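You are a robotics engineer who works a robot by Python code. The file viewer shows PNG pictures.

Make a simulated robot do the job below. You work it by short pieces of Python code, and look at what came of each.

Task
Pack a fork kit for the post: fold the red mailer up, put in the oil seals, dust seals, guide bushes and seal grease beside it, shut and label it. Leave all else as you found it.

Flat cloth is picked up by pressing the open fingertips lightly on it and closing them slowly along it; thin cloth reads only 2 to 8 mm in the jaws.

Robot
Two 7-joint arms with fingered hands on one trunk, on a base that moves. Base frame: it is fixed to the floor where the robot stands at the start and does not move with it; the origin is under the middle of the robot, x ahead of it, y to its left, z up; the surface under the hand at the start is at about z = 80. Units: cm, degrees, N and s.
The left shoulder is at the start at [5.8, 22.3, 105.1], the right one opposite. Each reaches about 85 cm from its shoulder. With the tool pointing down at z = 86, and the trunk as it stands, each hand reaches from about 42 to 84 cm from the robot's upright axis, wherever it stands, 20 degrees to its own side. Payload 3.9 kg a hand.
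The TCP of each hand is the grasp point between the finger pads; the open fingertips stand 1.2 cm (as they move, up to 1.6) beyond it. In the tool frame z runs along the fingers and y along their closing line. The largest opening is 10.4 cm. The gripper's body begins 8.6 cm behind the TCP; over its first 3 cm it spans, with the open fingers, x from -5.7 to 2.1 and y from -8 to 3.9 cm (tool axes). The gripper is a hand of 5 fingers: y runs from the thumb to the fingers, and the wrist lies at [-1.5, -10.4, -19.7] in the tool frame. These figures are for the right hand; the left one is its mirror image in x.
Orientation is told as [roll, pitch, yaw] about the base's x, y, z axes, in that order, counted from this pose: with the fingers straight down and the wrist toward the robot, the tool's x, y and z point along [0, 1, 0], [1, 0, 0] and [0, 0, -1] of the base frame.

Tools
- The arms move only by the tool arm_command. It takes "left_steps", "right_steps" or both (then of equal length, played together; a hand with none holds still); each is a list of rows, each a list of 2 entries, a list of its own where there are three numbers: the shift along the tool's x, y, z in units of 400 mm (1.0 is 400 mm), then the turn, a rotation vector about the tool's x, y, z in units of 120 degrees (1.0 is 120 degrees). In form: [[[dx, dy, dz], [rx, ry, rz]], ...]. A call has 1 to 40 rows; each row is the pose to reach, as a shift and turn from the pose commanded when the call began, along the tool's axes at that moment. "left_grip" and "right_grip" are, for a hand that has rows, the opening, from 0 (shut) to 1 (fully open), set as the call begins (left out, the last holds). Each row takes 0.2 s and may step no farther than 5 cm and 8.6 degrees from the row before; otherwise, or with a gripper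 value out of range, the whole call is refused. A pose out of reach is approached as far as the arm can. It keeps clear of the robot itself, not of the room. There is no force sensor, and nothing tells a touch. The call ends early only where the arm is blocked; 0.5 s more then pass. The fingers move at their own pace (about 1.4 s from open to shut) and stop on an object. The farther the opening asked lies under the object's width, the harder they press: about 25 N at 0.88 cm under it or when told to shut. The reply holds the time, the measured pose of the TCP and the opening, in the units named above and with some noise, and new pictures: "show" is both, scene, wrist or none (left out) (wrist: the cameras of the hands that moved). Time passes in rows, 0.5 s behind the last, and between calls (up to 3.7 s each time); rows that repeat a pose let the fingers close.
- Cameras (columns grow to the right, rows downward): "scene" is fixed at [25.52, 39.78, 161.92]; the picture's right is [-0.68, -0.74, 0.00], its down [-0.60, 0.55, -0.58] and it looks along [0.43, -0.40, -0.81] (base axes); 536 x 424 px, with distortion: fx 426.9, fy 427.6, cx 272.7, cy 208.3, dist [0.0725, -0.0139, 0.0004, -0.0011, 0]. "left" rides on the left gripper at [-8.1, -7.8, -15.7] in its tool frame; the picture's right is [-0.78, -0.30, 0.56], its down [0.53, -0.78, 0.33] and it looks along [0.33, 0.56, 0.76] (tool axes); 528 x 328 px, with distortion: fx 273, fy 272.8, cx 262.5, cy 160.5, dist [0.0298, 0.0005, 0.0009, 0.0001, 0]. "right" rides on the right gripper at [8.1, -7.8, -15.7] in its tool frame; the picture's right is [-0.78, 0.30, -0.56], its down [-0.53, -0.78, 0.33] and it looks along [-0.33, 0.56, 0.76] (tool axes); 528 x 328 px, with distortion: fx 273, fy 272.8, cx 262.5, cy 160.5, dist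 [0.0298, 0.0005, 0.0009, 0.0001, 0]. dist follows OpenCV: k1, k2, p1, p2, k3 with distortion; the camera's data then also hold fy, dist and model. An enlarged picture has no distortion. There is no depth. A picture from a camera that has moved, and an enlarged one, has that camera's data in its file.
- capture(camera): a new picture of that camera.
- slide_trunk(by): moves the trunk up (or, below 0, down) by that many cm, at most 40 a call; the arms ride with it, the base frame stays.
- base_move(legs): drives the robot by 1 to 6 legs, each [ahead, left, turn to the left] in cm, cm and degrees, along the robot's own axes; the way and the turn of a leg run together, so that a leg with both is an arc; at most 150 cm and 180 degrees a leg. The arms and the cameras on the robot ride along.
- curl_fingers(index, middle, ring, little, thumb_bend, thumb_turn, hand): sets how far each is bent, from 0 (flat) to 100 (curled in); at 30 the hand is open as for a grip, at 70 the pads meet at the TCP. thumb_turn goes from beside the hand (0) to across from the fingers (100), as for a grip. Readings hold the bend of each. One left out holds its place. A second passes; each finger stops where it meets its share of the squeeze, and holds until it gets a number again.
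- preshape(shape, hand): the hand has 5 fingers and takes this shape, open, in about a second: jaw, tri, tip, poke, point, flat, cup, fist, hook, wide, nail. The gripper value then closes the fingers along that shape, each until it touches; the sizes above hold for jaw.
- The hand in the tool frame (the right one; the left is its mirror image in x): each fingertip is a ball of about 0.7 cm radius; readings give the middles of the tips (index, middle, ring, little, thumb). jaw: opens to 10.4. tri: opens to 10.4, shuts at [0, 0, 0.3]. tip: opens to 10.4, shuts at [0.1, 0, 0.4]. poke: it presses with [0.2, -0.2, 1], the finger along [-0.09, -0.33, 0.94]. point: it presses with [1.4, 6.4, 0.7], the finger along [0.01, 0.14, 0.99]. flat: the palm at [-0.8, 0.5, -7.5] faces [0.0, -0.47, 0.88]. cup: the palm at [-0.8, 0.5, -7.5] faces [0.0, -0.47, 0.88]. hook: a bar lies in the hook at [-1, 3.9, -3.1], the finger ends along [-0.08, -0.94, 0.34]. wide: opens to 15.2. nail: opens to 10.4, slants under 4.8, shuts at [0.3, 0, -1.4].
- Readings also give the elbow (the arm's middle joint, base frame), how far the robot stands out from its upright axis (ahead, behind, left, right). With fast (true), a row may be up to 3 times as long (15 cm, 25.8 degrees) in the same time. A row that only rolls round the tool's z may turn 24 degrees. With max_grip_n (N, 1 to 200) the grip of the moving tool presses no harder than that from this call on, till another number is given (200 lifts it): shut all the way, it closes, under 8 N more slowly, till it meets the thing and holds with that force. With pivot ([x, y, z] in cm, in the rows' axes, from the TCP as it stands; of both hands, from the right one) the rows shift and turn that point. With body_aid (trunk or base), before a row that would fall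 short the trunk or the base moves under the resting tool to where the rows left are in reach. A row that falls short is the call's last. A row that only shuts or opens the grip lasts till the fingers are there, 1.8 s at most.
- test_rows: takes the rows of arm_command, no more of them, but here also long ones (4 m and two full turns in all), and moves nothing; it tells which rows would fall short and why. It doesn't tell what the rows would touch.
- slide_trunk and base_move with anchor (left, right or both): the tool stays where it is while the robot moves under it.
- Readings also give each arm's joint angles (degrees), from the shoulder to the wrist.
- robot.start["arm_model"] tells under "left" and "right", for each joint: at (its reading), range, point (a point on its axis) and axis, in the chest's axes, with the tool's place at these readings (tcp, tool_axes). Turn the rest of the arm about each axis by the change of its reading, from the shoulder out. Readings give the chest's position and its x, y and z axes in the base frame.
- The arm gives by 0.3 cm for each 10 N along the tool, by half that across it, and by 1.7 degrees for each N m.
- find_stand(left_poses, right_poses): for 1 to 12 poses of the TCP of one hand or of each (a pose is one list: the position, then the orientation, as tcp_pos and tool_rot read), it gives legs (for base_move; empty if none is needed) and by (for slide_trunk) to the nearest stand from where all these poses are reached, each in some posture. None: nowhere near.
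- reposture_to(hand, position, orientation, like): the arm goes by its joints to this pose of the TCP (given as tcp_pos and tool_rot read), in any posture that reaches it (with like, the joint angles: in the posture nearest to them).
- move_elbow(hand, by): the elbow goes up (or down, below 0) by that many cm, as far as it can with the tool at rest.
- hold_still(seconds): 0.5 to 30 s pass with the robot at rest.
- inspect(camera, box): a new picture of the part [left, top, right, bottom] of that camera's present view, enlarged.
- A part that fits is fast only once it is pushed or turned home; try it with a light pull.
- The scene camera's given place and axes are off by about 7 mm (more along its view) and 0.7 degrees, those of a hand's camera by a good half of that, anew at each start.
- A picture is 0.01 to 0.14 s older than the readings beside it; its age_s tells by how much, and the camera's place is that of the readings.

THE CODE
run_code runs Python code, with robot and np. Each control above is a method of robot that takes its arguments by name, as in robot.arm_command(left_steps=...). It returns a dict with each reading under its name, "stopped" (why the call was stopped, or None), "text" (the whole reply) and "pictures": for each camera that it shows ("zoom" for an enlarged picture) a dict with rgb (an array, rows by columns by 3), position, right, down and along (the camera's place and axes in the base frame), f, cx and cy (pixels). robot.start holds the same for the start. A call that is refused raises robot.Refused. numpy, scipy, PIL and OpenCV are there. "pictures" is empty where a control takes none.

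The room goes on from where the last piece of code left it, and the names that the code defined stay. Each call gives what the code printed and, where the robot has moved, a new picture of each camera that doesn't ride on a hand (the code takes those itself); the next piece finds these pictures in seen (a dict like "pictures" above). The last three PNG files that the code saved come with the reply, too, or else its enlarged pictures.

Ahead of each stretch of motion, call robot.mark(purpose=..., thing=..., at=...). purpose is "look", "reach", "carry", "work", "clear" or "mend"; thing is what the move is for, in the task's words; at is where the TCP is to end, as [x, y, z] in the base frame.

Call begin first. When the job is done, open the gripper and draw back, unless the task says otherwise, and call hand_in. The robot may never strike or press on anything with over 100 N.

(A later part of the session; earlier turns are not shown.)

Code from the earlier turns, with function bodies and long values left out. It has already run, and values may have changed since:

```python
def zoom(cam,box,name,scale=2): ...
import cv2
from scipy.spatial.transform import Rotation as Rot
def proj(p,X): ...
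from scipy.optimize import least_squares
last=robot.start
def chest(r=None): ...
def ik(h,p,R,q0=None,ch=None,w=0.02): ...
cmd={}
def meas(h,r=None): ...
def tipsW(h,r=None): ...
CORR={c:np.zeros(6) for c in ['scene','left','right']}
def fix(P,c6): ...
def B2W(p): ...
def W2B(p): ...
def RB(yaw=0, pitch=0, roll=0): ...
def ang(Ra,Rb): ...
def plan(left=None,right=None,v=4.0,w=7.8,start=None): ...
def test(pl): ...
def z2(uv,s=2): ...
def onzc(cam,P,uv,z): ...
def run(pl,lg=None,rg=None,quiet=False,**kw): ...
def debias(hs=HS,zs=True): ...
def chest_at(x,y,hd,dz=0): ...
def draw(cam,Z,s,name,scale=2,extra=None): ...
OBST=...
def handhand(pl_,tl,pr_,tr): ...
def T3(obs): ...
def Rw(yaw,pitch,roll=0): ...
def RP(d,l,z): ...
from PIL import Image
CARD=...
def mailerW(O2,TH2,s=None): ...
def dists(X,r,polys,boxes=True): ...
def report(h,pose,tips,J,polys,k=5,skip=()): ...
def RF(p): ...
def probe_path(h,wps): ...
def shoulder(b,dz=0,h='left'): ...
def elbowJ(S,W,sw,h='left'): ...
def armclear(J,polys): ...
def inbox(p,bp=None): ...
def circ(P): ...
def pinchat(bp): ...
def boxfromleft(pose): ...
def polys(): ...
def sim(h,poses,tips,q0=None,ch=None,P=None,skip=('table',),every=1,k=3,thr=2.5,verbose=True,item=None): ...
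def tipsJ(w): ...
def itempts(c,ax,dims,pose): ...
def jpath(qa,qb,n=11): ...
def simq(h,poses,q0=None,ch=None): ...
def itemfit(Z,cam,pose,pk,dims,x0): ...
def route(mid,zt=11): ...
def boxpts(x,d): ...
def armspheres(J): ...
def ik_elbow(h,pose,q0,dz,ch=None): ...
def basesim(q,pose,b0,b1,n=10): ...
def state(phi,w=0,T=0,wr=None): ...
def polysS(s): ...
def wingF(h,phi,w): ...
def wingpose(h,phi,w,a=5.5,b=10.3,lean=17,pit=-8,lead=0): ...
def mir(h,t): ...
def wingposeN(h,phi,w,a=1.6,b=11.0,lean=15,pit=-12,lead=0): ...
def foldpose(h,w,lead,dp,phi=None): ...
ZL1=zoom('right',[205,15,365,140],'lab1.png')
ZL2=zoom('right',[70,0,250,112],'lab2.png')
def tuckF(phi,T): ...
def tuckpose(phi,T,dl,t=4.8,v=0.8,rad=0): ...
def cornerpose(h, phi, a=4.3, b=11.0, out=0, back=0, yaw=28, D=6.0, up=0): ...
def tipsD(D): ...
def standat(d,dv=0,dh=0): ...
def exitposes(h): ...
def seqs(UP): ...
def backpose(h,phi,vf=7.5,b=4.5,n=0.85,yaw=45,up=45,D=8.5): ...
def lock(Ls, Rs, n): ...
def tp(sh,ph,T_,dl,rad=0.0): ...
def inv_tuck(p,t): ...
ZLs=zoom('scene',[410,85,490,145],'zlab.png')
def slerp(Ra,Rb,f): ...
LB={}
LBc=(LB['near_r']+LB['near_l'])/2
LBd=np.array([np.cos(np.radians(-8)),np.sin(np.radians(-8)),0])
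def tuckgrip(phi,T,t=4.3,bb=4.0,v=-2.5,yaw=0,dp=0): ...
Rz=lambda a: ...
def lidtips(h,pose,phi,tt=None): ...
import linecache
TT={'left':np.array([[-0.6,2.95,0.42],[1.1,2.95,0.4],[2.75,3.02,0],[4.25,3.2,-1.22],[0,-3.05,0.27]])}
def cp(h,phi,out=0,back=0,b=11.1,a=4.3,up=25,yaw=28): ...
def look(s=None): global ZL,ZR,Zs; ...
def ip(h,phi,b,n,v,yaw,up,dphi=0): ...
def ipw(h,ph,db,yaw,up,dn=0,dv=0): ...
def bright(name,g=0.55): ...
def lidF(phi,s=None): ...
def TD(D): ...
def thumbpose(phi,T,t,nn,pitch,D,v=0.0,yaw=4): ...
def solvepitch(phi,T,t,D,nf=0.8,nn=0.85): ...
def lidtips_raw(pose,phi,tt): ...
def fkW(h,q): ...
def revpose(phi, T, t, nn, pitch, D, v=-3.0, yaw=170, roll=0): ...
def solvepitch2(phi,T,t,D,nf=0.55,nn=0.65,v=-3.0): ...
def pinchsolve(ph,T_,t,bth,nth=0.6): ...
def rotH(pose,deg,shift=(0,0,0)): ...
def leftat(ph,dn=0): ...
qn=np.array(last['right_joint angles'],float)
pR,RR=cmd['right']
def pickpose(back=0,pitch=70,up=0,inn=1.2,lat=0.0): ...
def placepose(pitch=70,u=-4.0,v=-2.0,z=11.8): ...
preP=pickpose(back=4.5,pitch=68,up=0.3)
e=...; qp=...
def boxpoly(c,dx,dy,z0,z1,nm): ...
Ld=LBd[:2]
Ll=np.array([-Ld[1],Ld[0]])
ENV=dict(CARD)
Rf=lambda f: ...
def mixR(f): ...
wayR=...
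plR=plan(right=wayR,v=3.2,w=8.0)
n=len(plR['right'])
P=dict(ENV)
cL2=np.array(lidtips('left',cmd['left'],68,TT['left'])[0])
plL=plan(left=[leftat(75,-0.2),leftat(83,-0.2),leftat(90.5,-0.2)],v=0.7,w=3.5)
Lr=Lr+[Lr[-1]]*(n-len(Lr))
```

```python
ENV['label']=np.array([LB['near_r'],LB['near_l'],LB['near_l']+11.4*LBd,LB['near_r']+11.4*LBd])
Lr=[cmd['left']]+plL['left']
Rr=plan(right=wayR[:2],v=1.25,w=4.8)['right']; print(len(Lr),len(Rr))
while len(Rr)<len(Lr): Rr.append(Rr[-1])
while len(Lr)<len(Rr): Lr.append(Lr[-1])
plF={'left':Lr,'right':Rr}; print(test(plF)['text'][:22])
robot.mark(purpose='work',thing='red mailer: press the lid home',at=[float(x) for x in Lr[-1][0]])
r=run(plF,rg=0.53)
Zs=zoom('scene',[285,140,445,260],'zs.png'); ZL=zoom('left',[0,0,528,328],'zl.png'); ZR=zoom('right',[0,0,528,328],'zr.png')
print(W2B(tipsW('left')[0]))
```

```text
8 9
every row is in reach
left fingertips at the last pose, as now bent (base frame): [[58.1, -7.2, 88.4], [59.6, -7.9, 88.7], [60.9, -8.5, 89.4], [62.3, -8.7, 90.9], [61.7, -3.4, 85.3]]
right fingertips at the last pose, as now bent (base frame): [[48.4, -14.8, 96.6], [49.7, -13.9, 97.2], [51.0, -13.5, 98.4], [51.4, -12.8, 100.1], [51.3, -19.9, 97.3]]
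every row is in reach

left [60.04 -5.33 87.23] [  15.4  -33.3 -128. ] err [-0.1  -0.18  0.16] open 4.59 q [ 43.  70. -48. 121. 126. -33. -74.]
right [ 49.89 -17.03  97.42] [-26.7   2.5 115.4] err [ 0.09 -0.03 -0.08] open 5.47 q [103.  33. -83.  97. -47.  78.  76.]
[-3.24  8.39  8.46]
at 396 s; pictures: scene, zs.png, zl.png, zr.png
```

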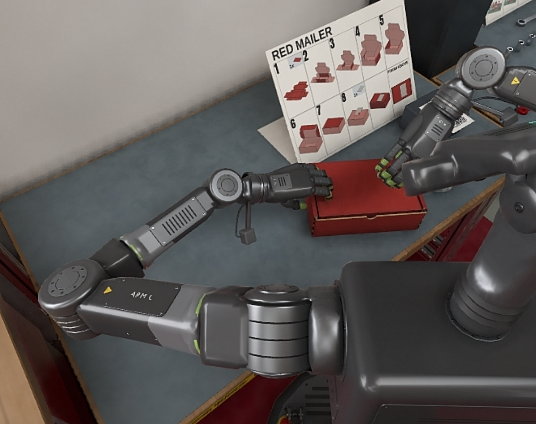

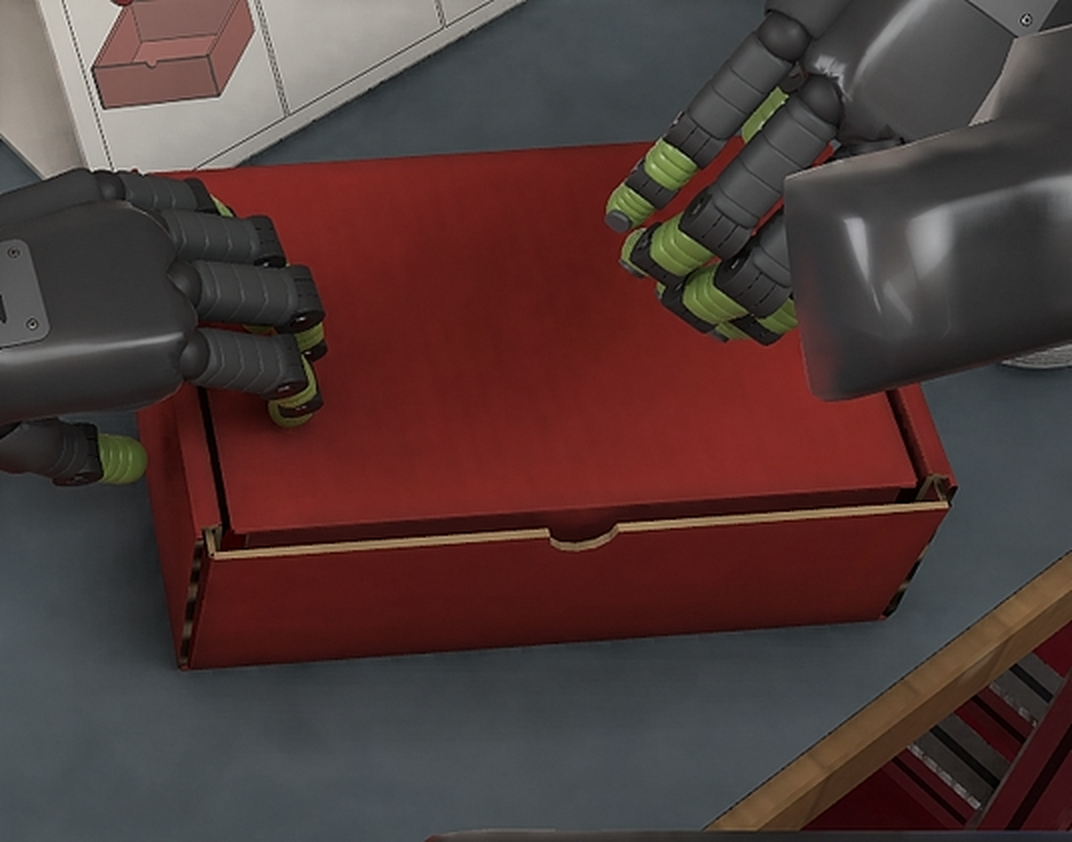

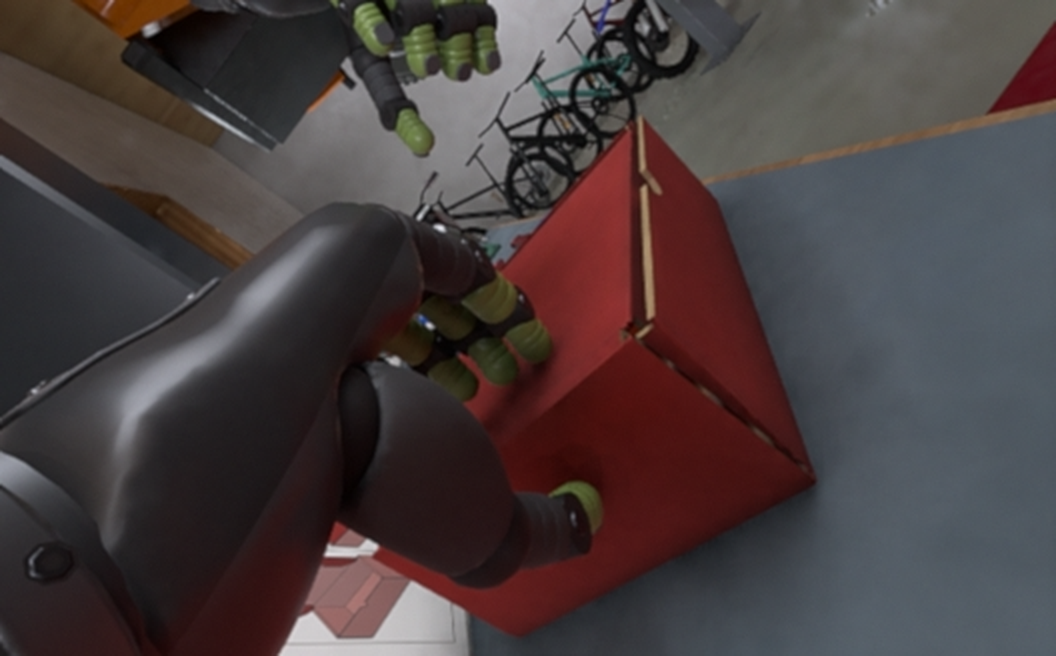

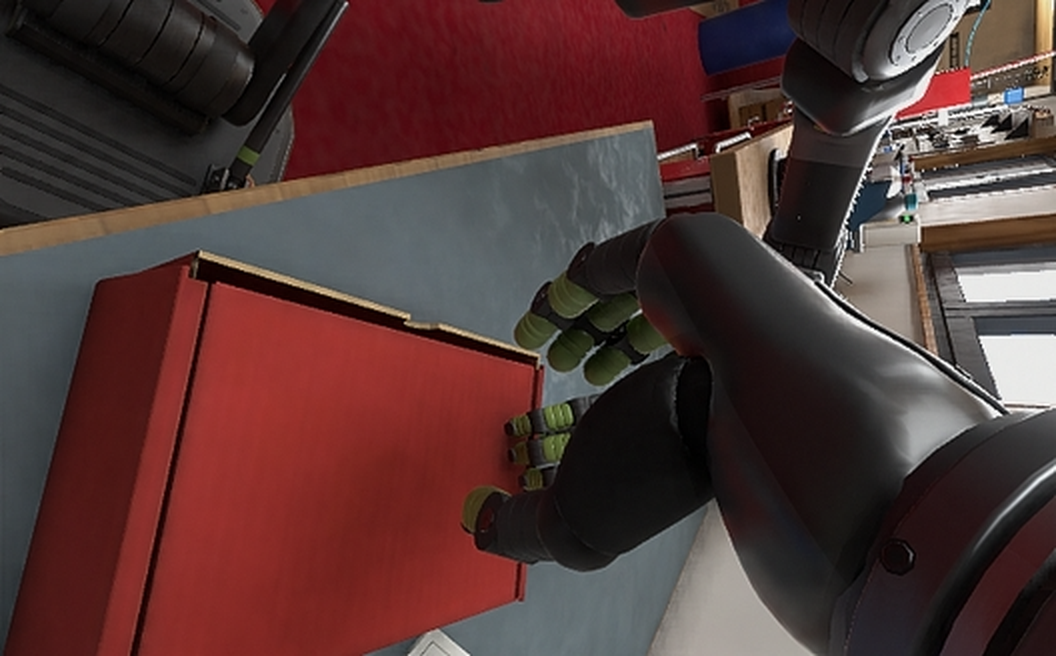

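```python
plR=plan(right=wayR[2:],v=3.2,w=8.0); n=len(plR['right'])
pL,RL=cmd['left']
hovL=(B2W(W2B(pL)+[0.8,0.3,4.5]),RL)
Lr=plan(left=[hovL],v=0.9,w=5)['left']; Lr=Lr+[Lr[-1]]*(n-len(Lr))
plG={'right':plR['right'],'left':Lr}; print(n,test(plG)['text'][:22])
q=sim('right',plR['right'],TD(7.0),P=ENV,skip=(),thr=2.0)
robot.mark(purpose='reach',thing='address label',at=[float(x) for x in preP[0]])
r=run(plG)
Zs=zoom('scene',[285,80,505,260],'zs.png'); ZL=zoom('left',[0,0,528,328],'zl.png'); ZR=zoom('right',[0,0,528,328],'zr.png')
```

```text
every row is in reach
left fingertips at the last pose, as now bent (base frame): [[58.9, -7.4, 93.0], [60.4, -8.2, 93.2], [61.8, -8.8, 93.9], [63.2, -9.0, 95.4], [62.5, -3.7, 89.8]]
right fingertips at the last pose, as now bent (base frame): [[49.8, -48.1, 90.6], [49.5, -49.8, 90.5], [49.0, -51.3, 90.8], [47.7, -52.7, 91.3], [46.9, -48.3, 84.0]]
17 every row is in reach

0 [ 49.8 -17.6  97.8] e0.0 [102, 35, -82, 96, -45, 78, 76] elb [ 18. -38. 110.] {}
4 [ 49.6 -23.9  99. ] e0.0 [89, 48, -74, 94, -31, 68, 69] elb [ 10. -40. 105.] {}
8 [ 48.9 -32.7  98. ] e0.0 [72, 58, -66, 91, -13, 56, 60] elb [  3. -39. 100.] {}
12 [ 47.4 -42.4  94.2] e0.0 [52, 62, -54, 89, 10, 42, 48] elb [ -1. -36.  97.] {}
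16 [ 48.  -48.4  87.6] e0.0 [36, 55, -41, 86, 26, 28, 34] elb [ -1. -33.  91.] {}
right [ 48.1  -48.52  87.47] [  0.6 -68.1  -8.8] err [ 0.1  -0.12 -0.14] open 5.47 q [ 35.  54. -41.  86.  27.  28.  33.]
left [60.98 -5.61 91.69] [  15.3  -33.2 -127.9] err [ 0.02 -0.21  0.12] open 4.49 q [ 52.  71. -49. 121. 127. -36. -67.]
at 400 s; pictures: scene, zs.png, zl.png, zr.png
```

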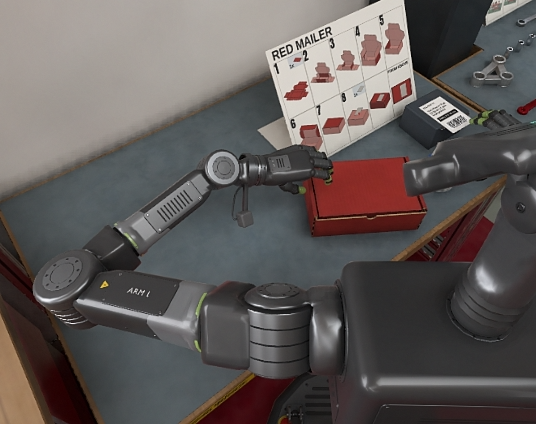

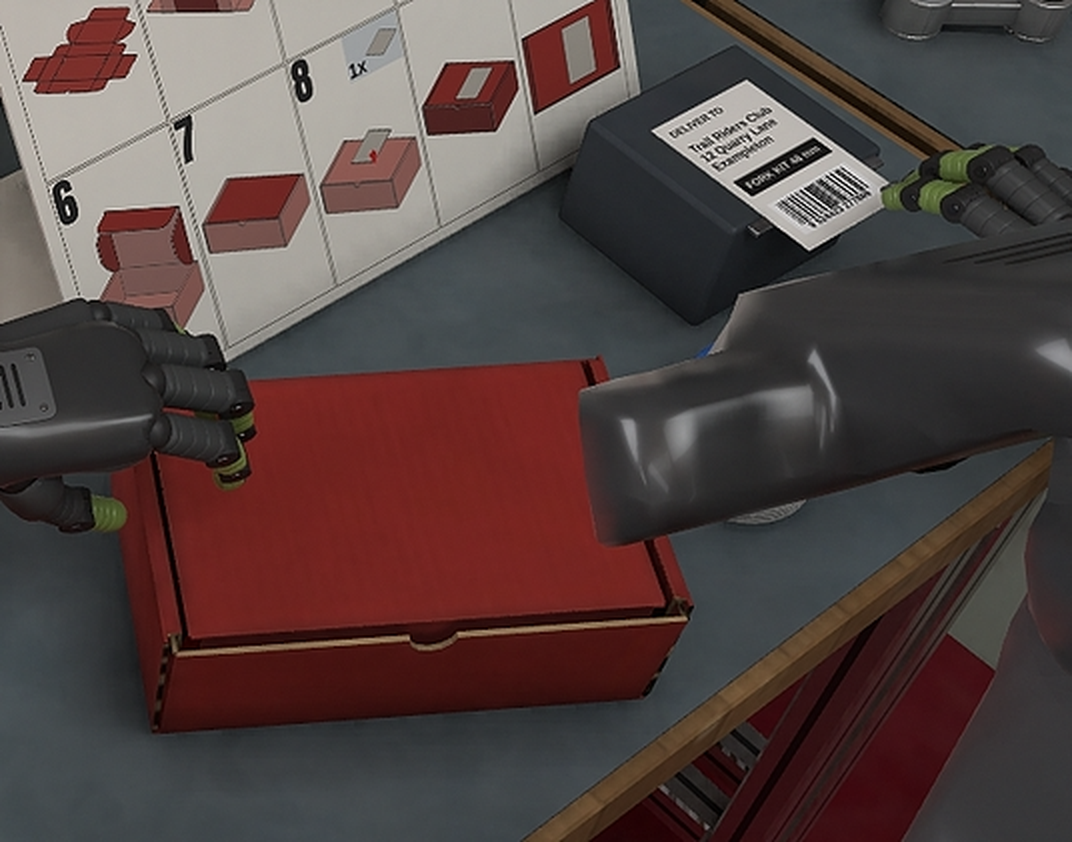

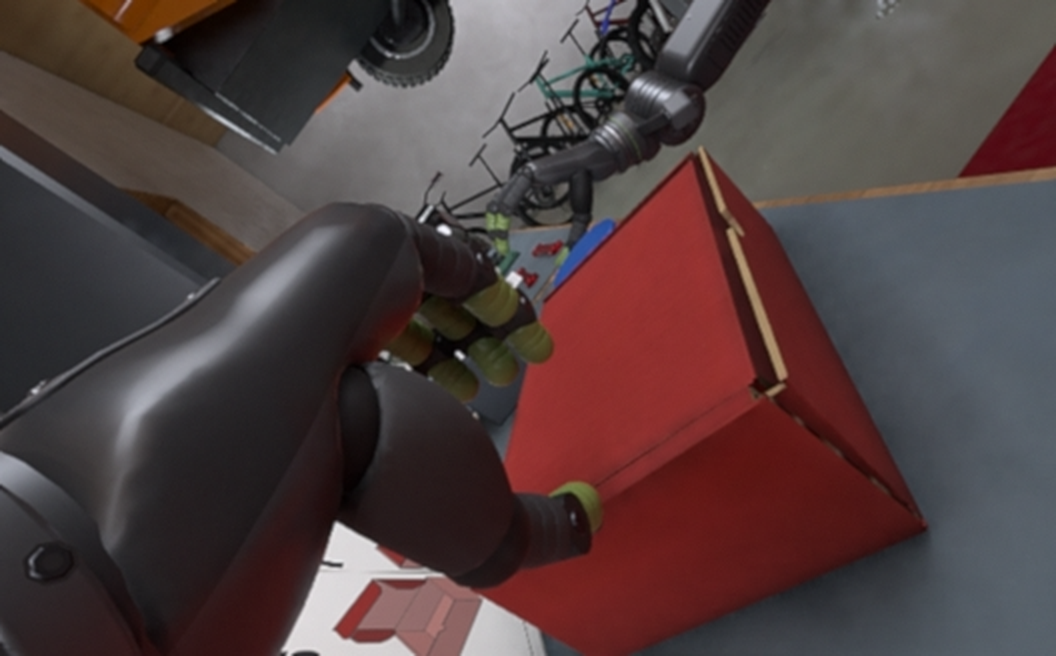

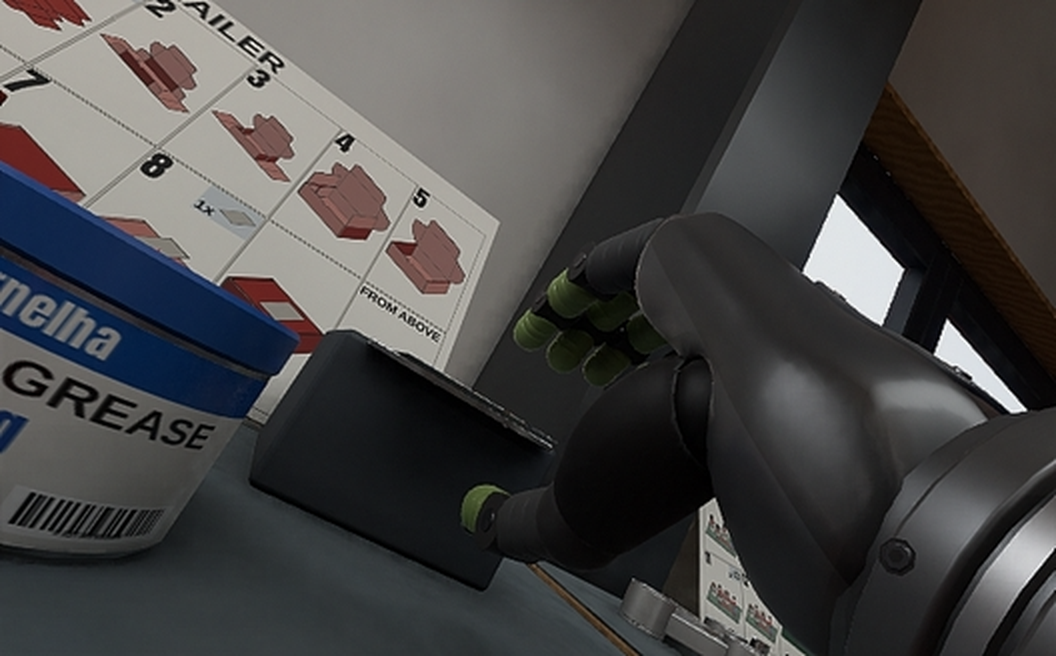

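```python
ZRl=zoom('right',[170,150,300,240],'zr2.png'); bright('zr2.png',0.6)
Zf=fix(ZRl,CORR['right'])
im=np.asarray(Image.open('zr2.png')).copy()
for k in ('near_l','near_r','bar_l_front','bar_r_front'):
    u=(proj(Zf,np.array([LB[k]]))[0]+.5)*2; cv2.circle(im,(int(u[0]),int(u[1])),4,(0,255,255),1); print(k,u.round(0))
for t_ in tipsW('right'):
    u=(proj(Zf,np.array([t_]))[0]+.5)*2; cv2.circle(im,(int(u[0]),int(u[1])),4,(255,0,255),1)
Image.fromarray(im).save('zr2.png'); print(ZRl['position'])
# tub rim: right end in the right camera
Zf=fix(ZR,CORR['right'])
def ray(Zf,uv):
    d=Zf['along']+ (uv[0]-Zf['cx'])/Zf['f']*np.array(Zf['right'])+(uv[1]-Zf['cy'])/Zf['f']*np.array(Zf['down']); return d/np.linalg.norm(d)
for nm,uv in (('rim top',(298,338)),('rim low',(276,374)),('foot',(150,545))):
    d=ray(Zf,z2(uv)); p=np.array(Zf['position']); c=np.array([47.8,-36.5]); tt_=((c-p[:2])@d[:2])/(d[:2]@d[:2]); X=p+tt_*d; print(nm,X.round(2),np.linalg.norm(X[:2]-c).round(2))
Zt=zoom('scene',[400,85,500,160],'zt.png')
```

```text
near_l [295. 228.]
near_r [838. 544.]
bar_l_front [153. 234.]
bar_r_front [817. 558.]
[ 31.88 -38.    86.35]
rim top [ 47.14 -40.5   86.08] 4.05
rim low [ 47.12 -40.55  85.  ] 4.1
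foot [ 47.2  -40.36  80.08] 3.91
at 400 s; pictures: zr2.png, zt.png
```

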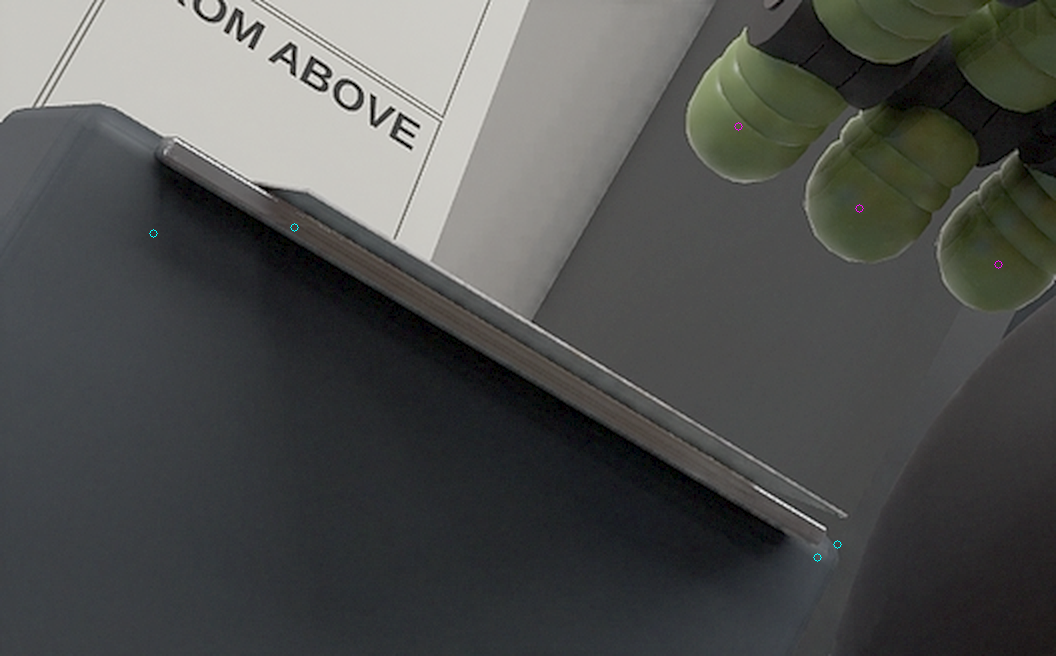

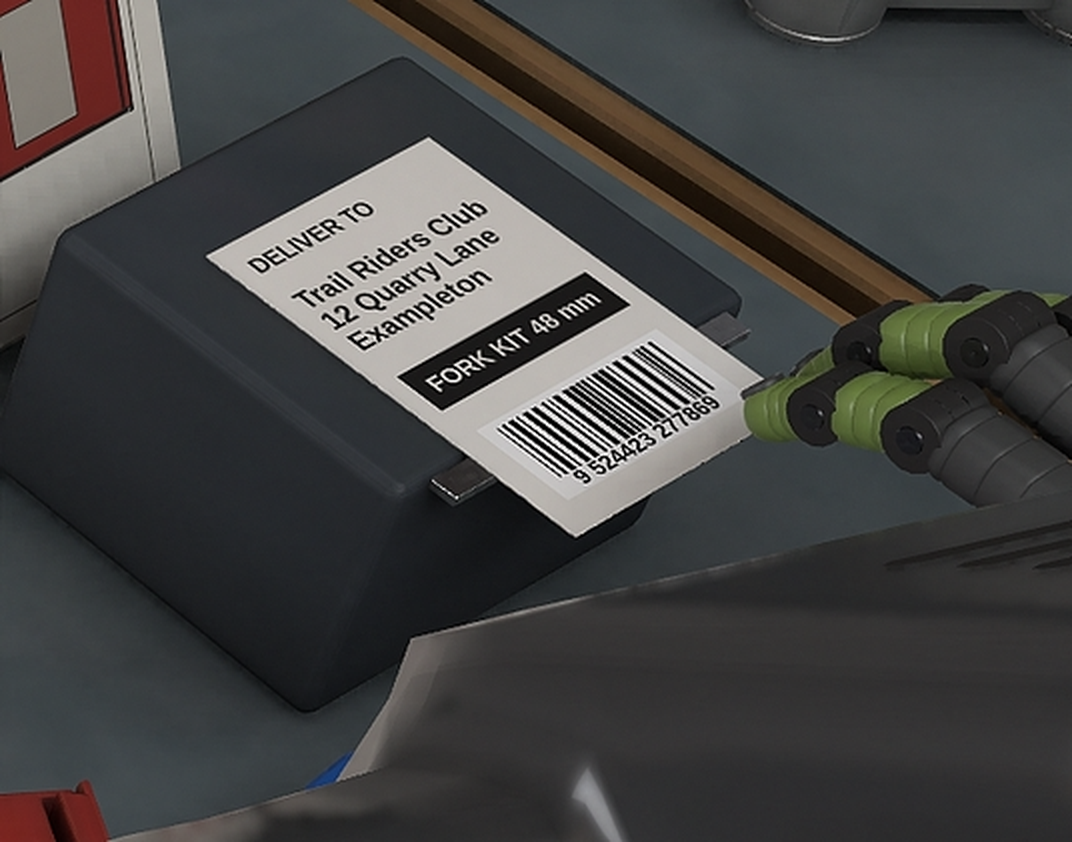

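```python
LB['near_r']=T3([('scene',ZLs,z2((864,503))),('right',ZL1,z2((795,440))),('right',ZL2,z2((883,72))),('right',ZRl,z2((848,517)))])
LB['near_l']=T3([('scene',ZLs,z2((584,667))),('scene',Zt,z2((578,537))),('right',ZL1,z2((629,615))),('right',ZL2,z2((906,417))),('right',ZRl,z2((310,191)))])
LB['bar_l_front']=T3([('scene',Zt,z2((456,499))),('right',ZL1,z2((532,583))),('right',ZL2,z2((788,468))),('right',ZRl,z2((174,137)))])
LB['bar_r_front']=T3([('scene',Zt,z2((750,333))),('right',ZL1,z2((752,352))),('right',ZL2,z2((761,9))),('right',ZRl,z2((826,529)))])
for k in ('near_l','near_r','bar_l_front','bar_r_front'): print(k,LB[k].round(2))
zl=(LB['near_l'][2]+LB['near_r'][2])/2
for k,uv in (('far_l',(207,256)),('far_r',(429,137)),('near_l',(578,537))): print(k,np.round(onzc('scene',Zt,z2(uv),zl),2))
for k,uv in (('far_l',(284,383)),('far_r',(277,2)),('near_l',(906,417)),('near_r',(883,72))): print(k,np.round(onzc('right',ZL2,z2(uv),zl),2))
```

```text
Traceback (most recent call last):
  File "code303", line 2, in <module>
    LB['near_r']=T3([('scene',ZLs,z2((864,503))),('right',ZL1,z2((795,440))),('right',ZL2,z2((883,72))),('right',ZRl,z2((848,517)))])
                 ~~^^^^^^^^^^^^^^^^^^^^^^^^^^^^^^^^^^^^^^^^^^^^^^^^^^^^^^^^^^^^^^^^^^^^^^^^^^^^^^^^^^^^^^^^^^^^^^^^^^^^^^^^^^^^^^^^^^
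  File "code127", line 2, in T3
    x=tri(obs); return x[0] if isinstance(x,tuple) else x
  File "code18", line 5, in tri
    o,w=ray(fix(P,CORR[cam]),*uv); M=np.eye(3)-np.outer(w,w); A+=M; b+=M@o; rs.append((o,M))
        ~~~^^^^^^^^^^^^^^^^^^^^^^
TypeError: ray() takes 2 positional arguments but 3 were given
at 400 s; pictures: none, as the robot has not moved
```

```python
found=[]
for i in range(1,302):
    ls=linecache.getlines('code%d'%i)
    for j,l in enumerate(ls):
        if l.startswith('def ray('):
            k=j+1
            while k<len(ls) and ls[k].startswith(' '): k+=1
            found.append((i,''.join(ls[j:k])))
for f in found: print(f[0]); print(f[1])
```

```text
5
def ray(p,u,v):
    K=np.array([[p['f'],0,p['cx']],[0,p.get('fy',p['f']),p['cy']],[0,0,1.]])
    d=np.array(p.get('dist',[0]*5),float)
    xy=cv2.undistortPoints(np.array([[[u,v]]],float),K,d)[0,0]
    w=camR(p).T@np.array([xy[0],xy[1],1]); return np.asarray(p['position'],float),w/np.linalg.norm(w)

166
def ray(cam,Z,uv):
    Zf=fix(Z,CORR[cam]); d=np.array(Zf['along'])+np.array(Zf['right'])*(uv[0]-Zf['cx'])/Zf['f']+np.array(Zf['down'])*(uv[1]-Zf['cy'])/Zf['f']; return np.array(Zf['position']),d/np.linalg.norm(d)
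at 400 s; pictures: none, as the robot has not moved
```

```python
exec(found[0][1],globals())
LB['near_r']=T3([('scene',ZLs,z2((864,503))),('right',ZL1,z2((795,440))),('right',ZL2,z2((883,72))),('right',ZRl,z2((848,517)))])
LB['near_l']=T3([('scene',ZLs,z2((584,667))),('scene',Zt,z2((578,537))),('right',ZL1,z2((629,615))),('right',ZL2,z2((906,417))),('right',ZRl,z2((310,191)))])
LB['bar_l_front']=T3([('scene',Zt,z2((456,499))),('right',ZL1,z2((532,583))),('right',ZL2,z2((788,468))),('right',ZRl,z2((174,137)))])
LB['bar_r_front']=T3([('scene',Zt,z2((750,333))),('right',ZL1,z2((752,352))),('right',ZL2,z2((761,9))),('right',ZRl,z2((826,529)))])
for k in ('near_l','near_r','bar_l_front','bar_r_front'): print(k,LB[k].round(2))
zl=(LB['near_l'][2]+LB['near_r'][2])/2
for k,uv in (('far_l',(207,256)),('far_r',(429,137)),('near_l',(578,537))): print(k,np.round(onzc('scene',Zt,z2(uv),zl),2))
for k,uv in (('far_l',(284,383)),('far_r',(277,2)),('near_l',(906,417)),('near_r',(883,72))): print(k,np.round(onzc('right',ZL2,z2(uv),zl),2))
for k,uv in (('near_l',(310,191)),('near_r',(848,517))):
    o_,w_=ray(fix(ZRl,CORR['right']),*z2(uv)); t_=((LB[k]-o_)@w_); print(k,'on ray',(o_+t_*w_).round(2))
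```

```text
near_l [ 51.8  -45.    87.53]
near_r [ 50.72 -52.43  87.58]
bar_l_front [ 54.34 -44.12  87.48]
bar_r_front [ 52.96 -53.9   87.48]
far_l [ 62.97 -46.43  87.55]
far_r [ 61.93 -53.93  87.55]
near_l [ 51.68 -44.92  87.55]
far_l [ 63.08 -46.6   87.55]
far_r [ 62.04 -54.06  87.55]
near_l [ 51.84 -45.01  87.55]
near_r [ 50.78 -52.49  87.55]
near_l on ray [ 51.77 -45.05  87.68]
near_r on ray [ 50.67 -52.49  87.69]
at 400 s; pictures: none, as the robot has not moved
```

```python
LBc=(LB['near_r']+LB['near_l'])/2; LBc[2]=87.64
ENV['label']=np.array([LB['near_r'],LB['near_l'],LB['near_l']+11.4*LBd,LB['near_r']+11.4*LBd])
ENV['bar']=np.array([LB['bar_r_front'],LB['bar_l_front'],LB['bar_l_front']+0.9*LBd,LB['bar_r_front']+0.9*LBd])
debias(['right'])
pk=pickpose(pitch=72,up=0.15,inn=1.2)
pl=plan(right=[pickpose(back=2.2,pitch=71,up=0.15),pk],v=1.5,w=3); print(len(pl['right']),test(pl)['text'][:22])
q=sim('right',pl['right'],TD(3.6),P=ENV,skip=(),thr=2.5,k=6)
print(report('right',pk,mir('right',tipsJ(0)),None,ENV,6))
robot.mark(purpose='reach',thing='address label',at=[float(x) for x in pk[0]])
r=run(pl,rg=0.2)
ZR=zoom('right',[170,110,370,300],'zr.png'); bright('zr.png',0.7); Zt=zoom('scene',[400,85,500,160],'zt.png')
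X=tipsW('right')-LBc; print(np.c_[X@LBd,X@np.cross([0,0,1],LBd),X[:,2]].round(2))
```

```text
debias right [ 0.1  -0.12 -0.08]
every row is in reach
right fingertips at the last pose, as now bent (base frame): [[53.9, -48.4, 90.9], [53.7, -50.1, 90.8], [53.1, -51.7, 91.1], [51.8, -53.0, 91.6], [51.5, -48.7, 84.2]]
3 every row is in reach

0 [ 49.6 -48.5  87.8] e0.0 [38, 51, -42, 83, 26, 29, 33] elb [  1. -33.  90.] {'dispenser:index3': 0.6, 'label:index3': 1.0}
1 [ 51.  -48.6  87.8] e0.0 [39, 49, -42, 80, 25, 30, 33] elb [  2. -33.  89.] {'dispenser:index3': 0.1, 'label:thumb3': 0.8, 'bar:index3': 1.6, 'bench:flange': 2.3, 'table:flange': 2.4}
2 [ 52.4 -48.9  87.8] e0.0 [41, 46, -43, 78, 25, 31, 33] elb [  4. -34.  89.] {'dispenser:thumb3': -1.3, 'label:thumb3': 0.7, 'bar:index3': 1.0, 'bench:wrist': 1.4, 'table:wrist': 1.4, 'disp3:thumb3': 1.5}
{'dispenser:thumb3': -1.7, 'label:thumb3': -0.3, 'bar:middle3': 0.2, 'disptop:middle3': 1.0, 'disp3:middle3': 1.0, 'bench:wrist': 1.4}
right [ 52.21 -48.95  87.72] [ -0.2 -72.1  -7.9] err [-0.24 -0.07 -0.07] open 2.07 q [ 42.  47. -45.  78.  27.  32.  31.]
[[ 1.93  0.58  1.6 ]
 [ 1.92 -1.17  1.69]
 [ 1.51 -2.83  1.82]
 [ 0.47 -4.43  2.29]
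 [ 0.73 -0.12 -1.72]]
at 402 s; pictures: scene, zr.png, zt.png
```

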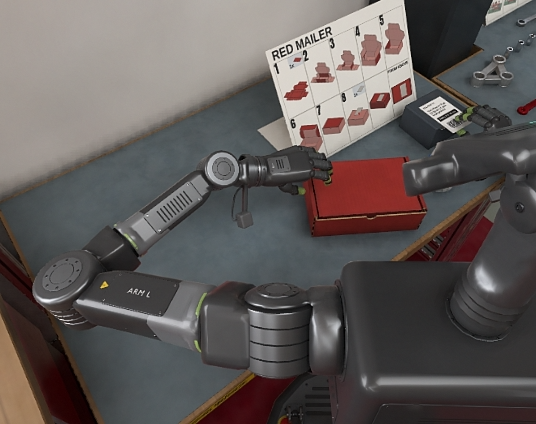

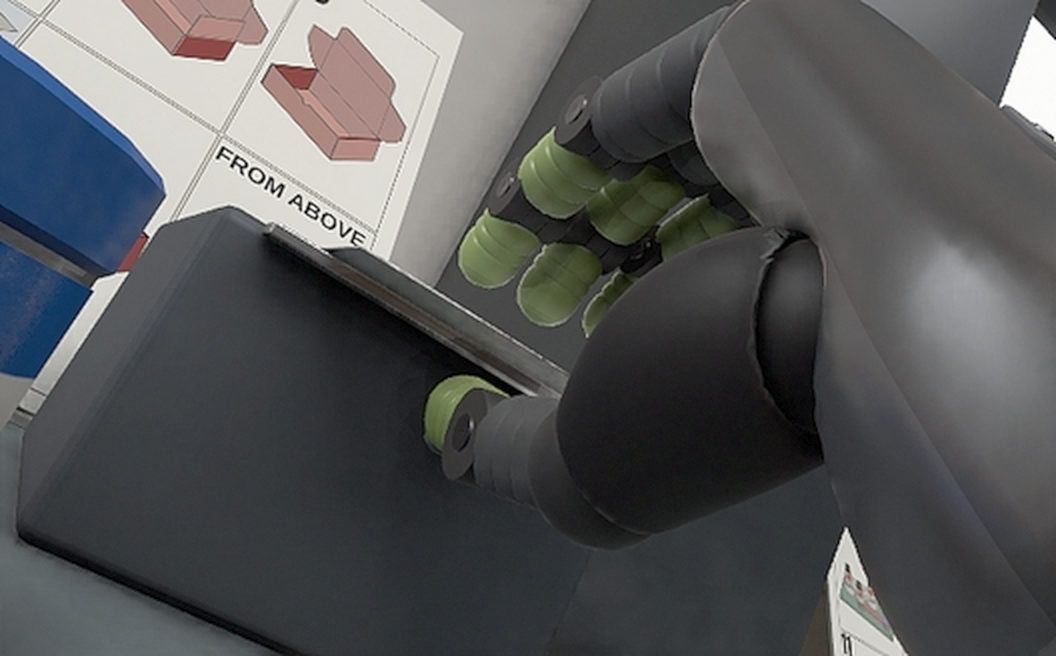

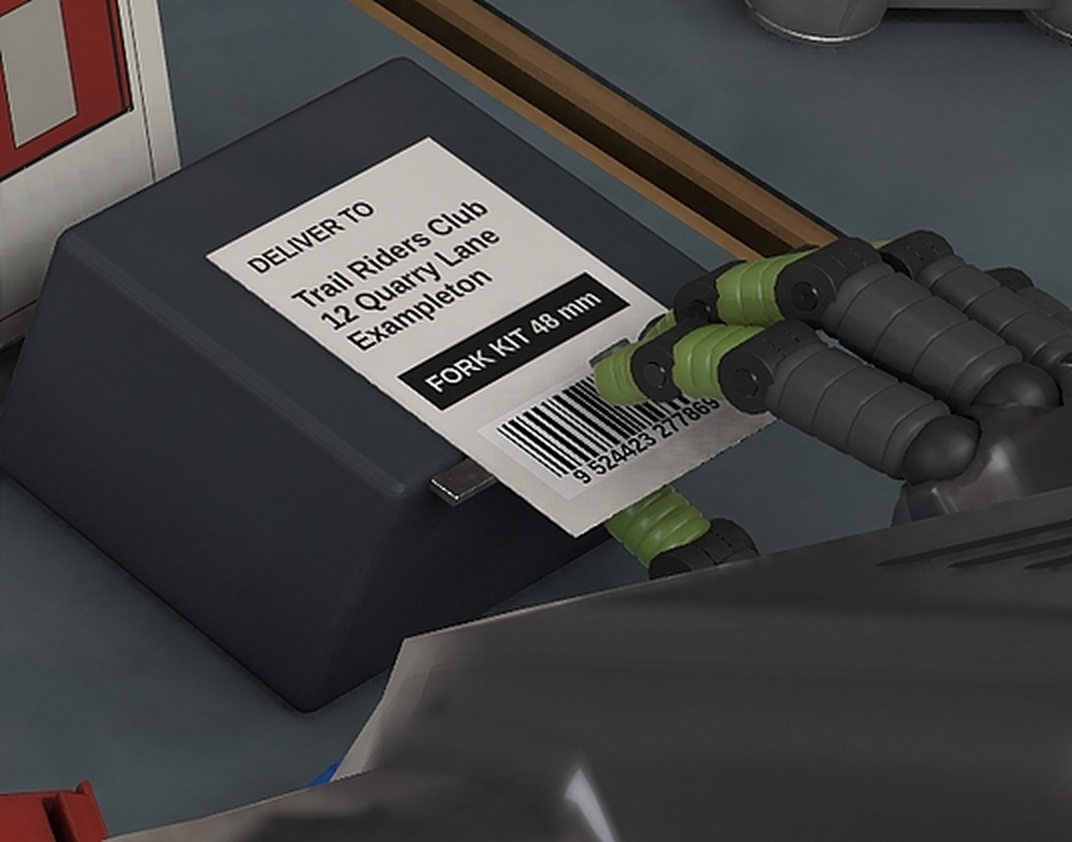

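```python
p0,R0=cmd['right']
rows=[(p0,R0),(p0,R0),(p0-0.3*LBd+[0,0,0.5],R0),(p0-0.8*LBd+[0,0,1.4],R0),(p0-1.5*LBd+[0,0,2.6],R0),(p0-2.0*LBd+[0,0,3.6],R0)]
pl={'right':rows}; print(test(pl)['text'][:22])
robot.mark(purpose='work',thing='address label: peel it off the dispenser',at=[float(x) for x in rows[-1][0]])
r=run(pl,rg=0.0,max_grip_n=12)
ZR=zoom('right',[130,90,370,300],'zr.png'); bright('zr.png',0.7); Zt=zoom('scene',[400,75,510,160],'zt.png')
print(last['right_fingertips'],last['right_bend'])
```

```text
every row is in reach
right fingertips at the last pose, as now bent (base frame): [[51.4, -48.1, 92.8], [51.2, -49.8, 92.9], [50.6, -51.3, 93.0], [49.3, -52.7, 93.6], [50.2, -48.5, 89.5]]
every row is in reach

right [ 50.31 -48.61  90.93] [ -0.1 -72.   -7.9] err [-0.16 -0.01 -0.46] open 0.03 q [ 40.  52. -42.  86.  30.  28.  31.]
[[0.61, 0.46, 0.42], [-1.01, 0.31, 0.37], [-2.76, 0.17, 0.01], [-4.34, 0.24, -1.2], [-0.01, -0.68, 0.36]] [70.0, 71.0, 71.0, 71.0, 70.0, 100.0]
at 405 s; pictures: scene, zr.png, zt.png
```

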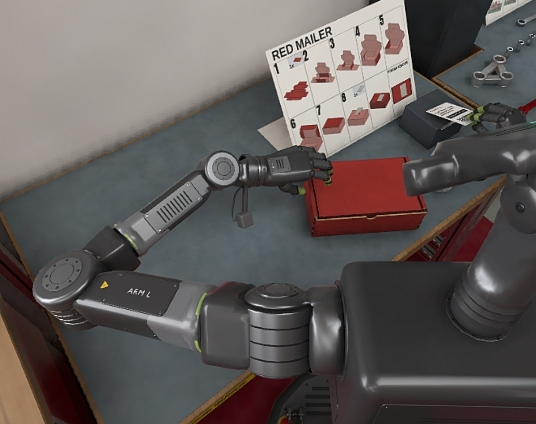

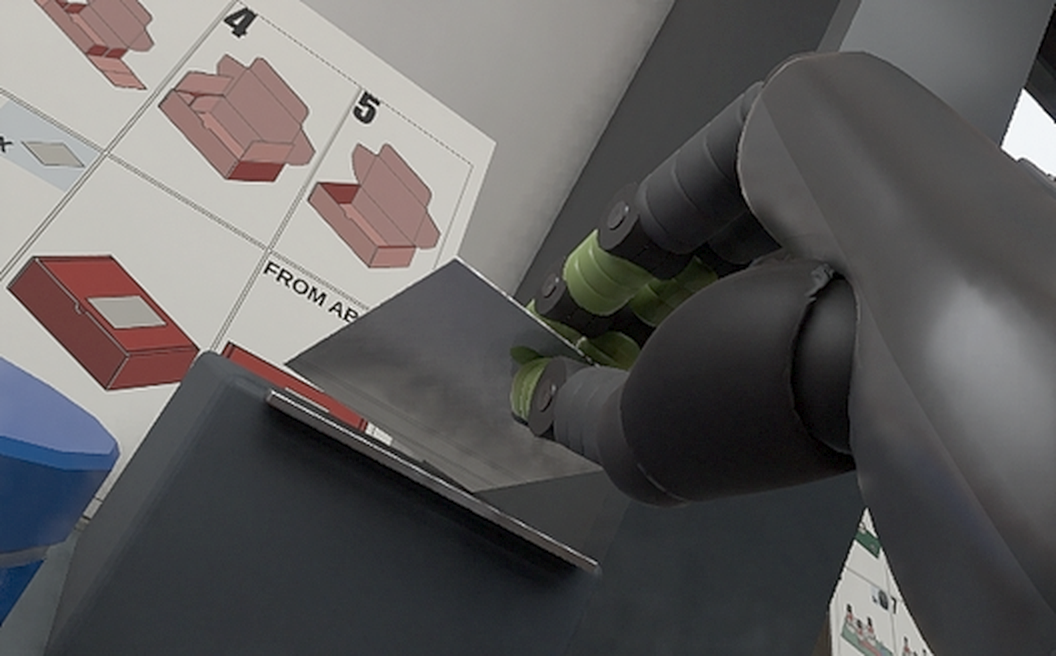

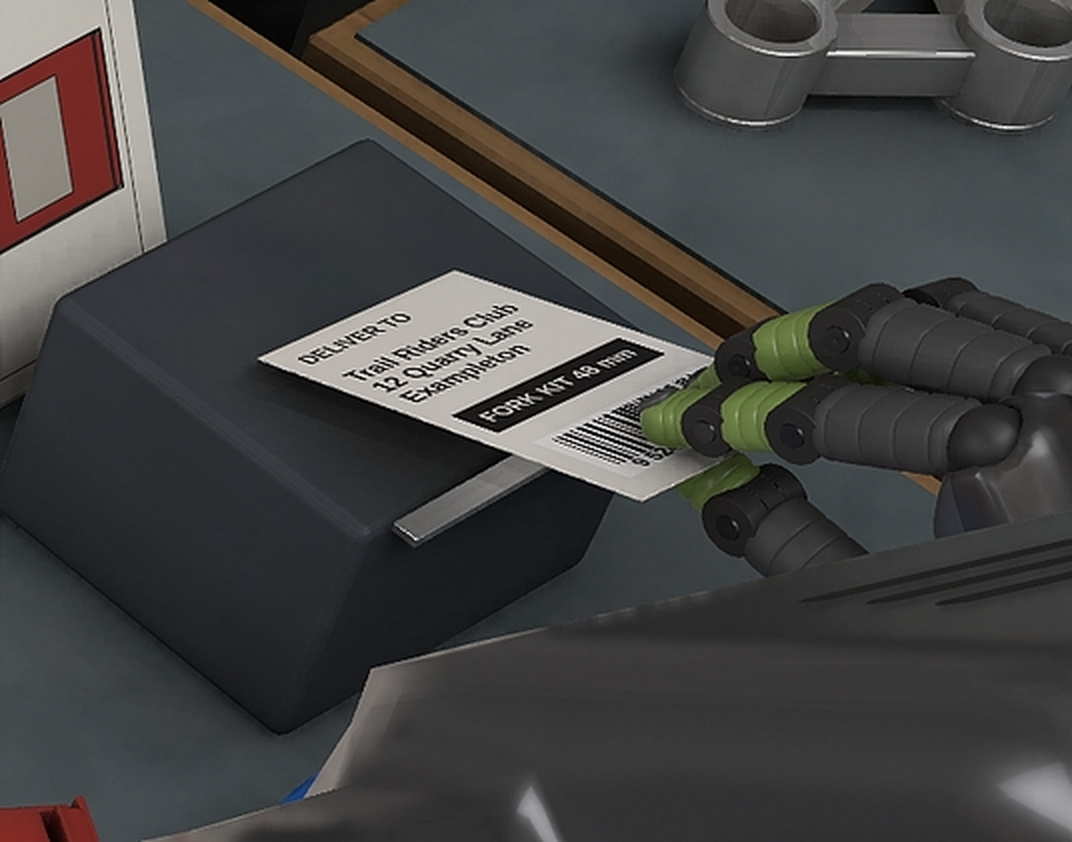

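```python
LW,LL=7.53,11.4
LC={'near_l':[LW/2,0,0],'near_r':[-LW/2,0,0],'far_l':[LW/2,0,LL],'far_r':[-LW/2,0,LL]}   # label axes like the tool's: x left, y up, z along
def fitlabel(picks,x0=None,pose=None):
    p,R=pose or meas('right')
    def W(x,k): return p+R@(x[:3]+Rot.from_rotvec(np.radians(x[3:])).as_matrix()@np.array(LC[k]))
    def f(x):
        r=[]
        for cam,Z,d in picks:
            Zf=fix(Z,CORR[cam])
            for k,uv in d.items():
                X=W(x,k); r+=list((proj(Zf,np.array([X]))[0]-z2(uv))/Z['f']*np.linalg.norm(X-Zf['position']))
        Q=Rot.from_rotvec(np.radians(x[3:])).as_matrix()
        r.append(2*((np.array([0,-0.1,0.38])-x[:3])@Q[:,1]))
        return np.array(r)
    sol=least_squares(f,[0,0,-1,0,0,0] if x0 is None else x0); x=sol.x
    print('label in tool',x.round(2),'rms',np.sqrt(np.mean(sol.fun**2)).round(3))
    for k in LC: print('  ',k,W(x,k).round(2),W2B(W(x,k)).round(2))
    return x
xL=fitlabel([('scene',Zt,{'far_l':(258,358),'far_r':(456,269),'near_l':(641,500)}),('right',ZR,{'near_l':(457,258),'far_l':(286,365)})])
Zc=zoom('scene',[380,70,425,115],'zc.png'); Zc2=zoom('scene',[340,95,385,135],'zc2.png')
```

```text
label in tool [ 0.14 -0.09 -1.1  -0.83  0.84  5.84] rms 0.075
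   near_l [ 49.85 -44.62  91.56] [ 13.22 -26.13  11.56]
   near_r [ 48.68 -52.02  90.8 ] [ 16.82 -32.69  10.8 ]
   far_l [ 60.66 -45.98  88.21] [ 22.6  -20.59   8.21]
   far_r [ 59.49 -53.38  87.45] [ 26.2  -27.15   7.45]
at 405 s; pictures: zc.png, zc2.png
```

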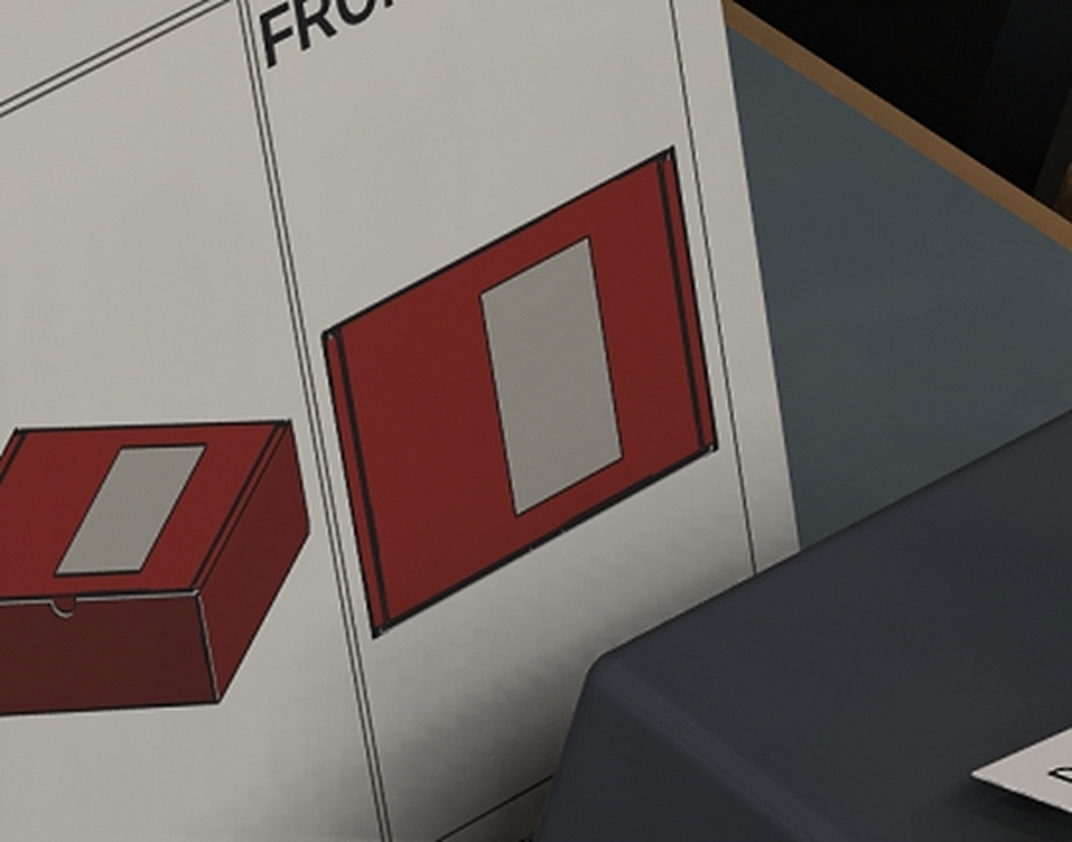

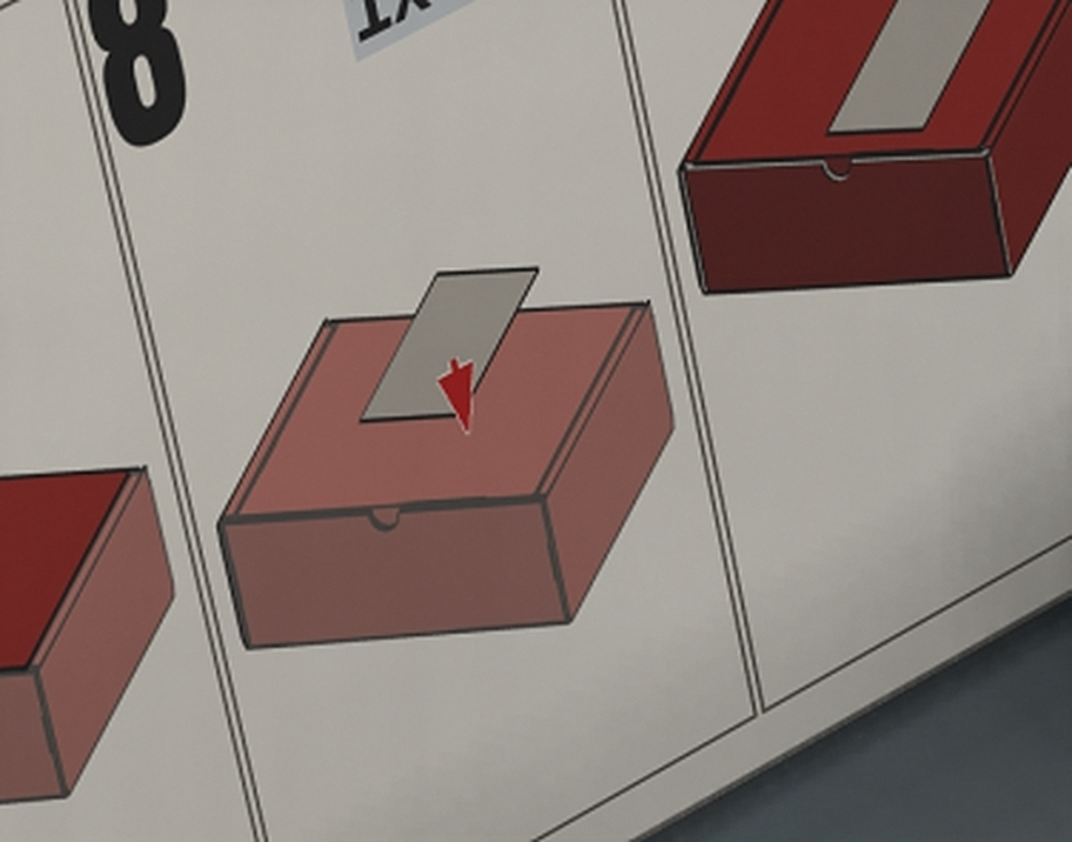

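```python
Zs=zoom('scene',[295,140,445,250],'zs.png'); ZL=zoom('left',[0,0,528,328],'zl.png')
s=state(90,88,86); draw('scene',Zs,s,'zs.png'); draw('left',ZL,s,'zl.png')
```

```text
at 405 s; pictures: zs.png, zl.png
```

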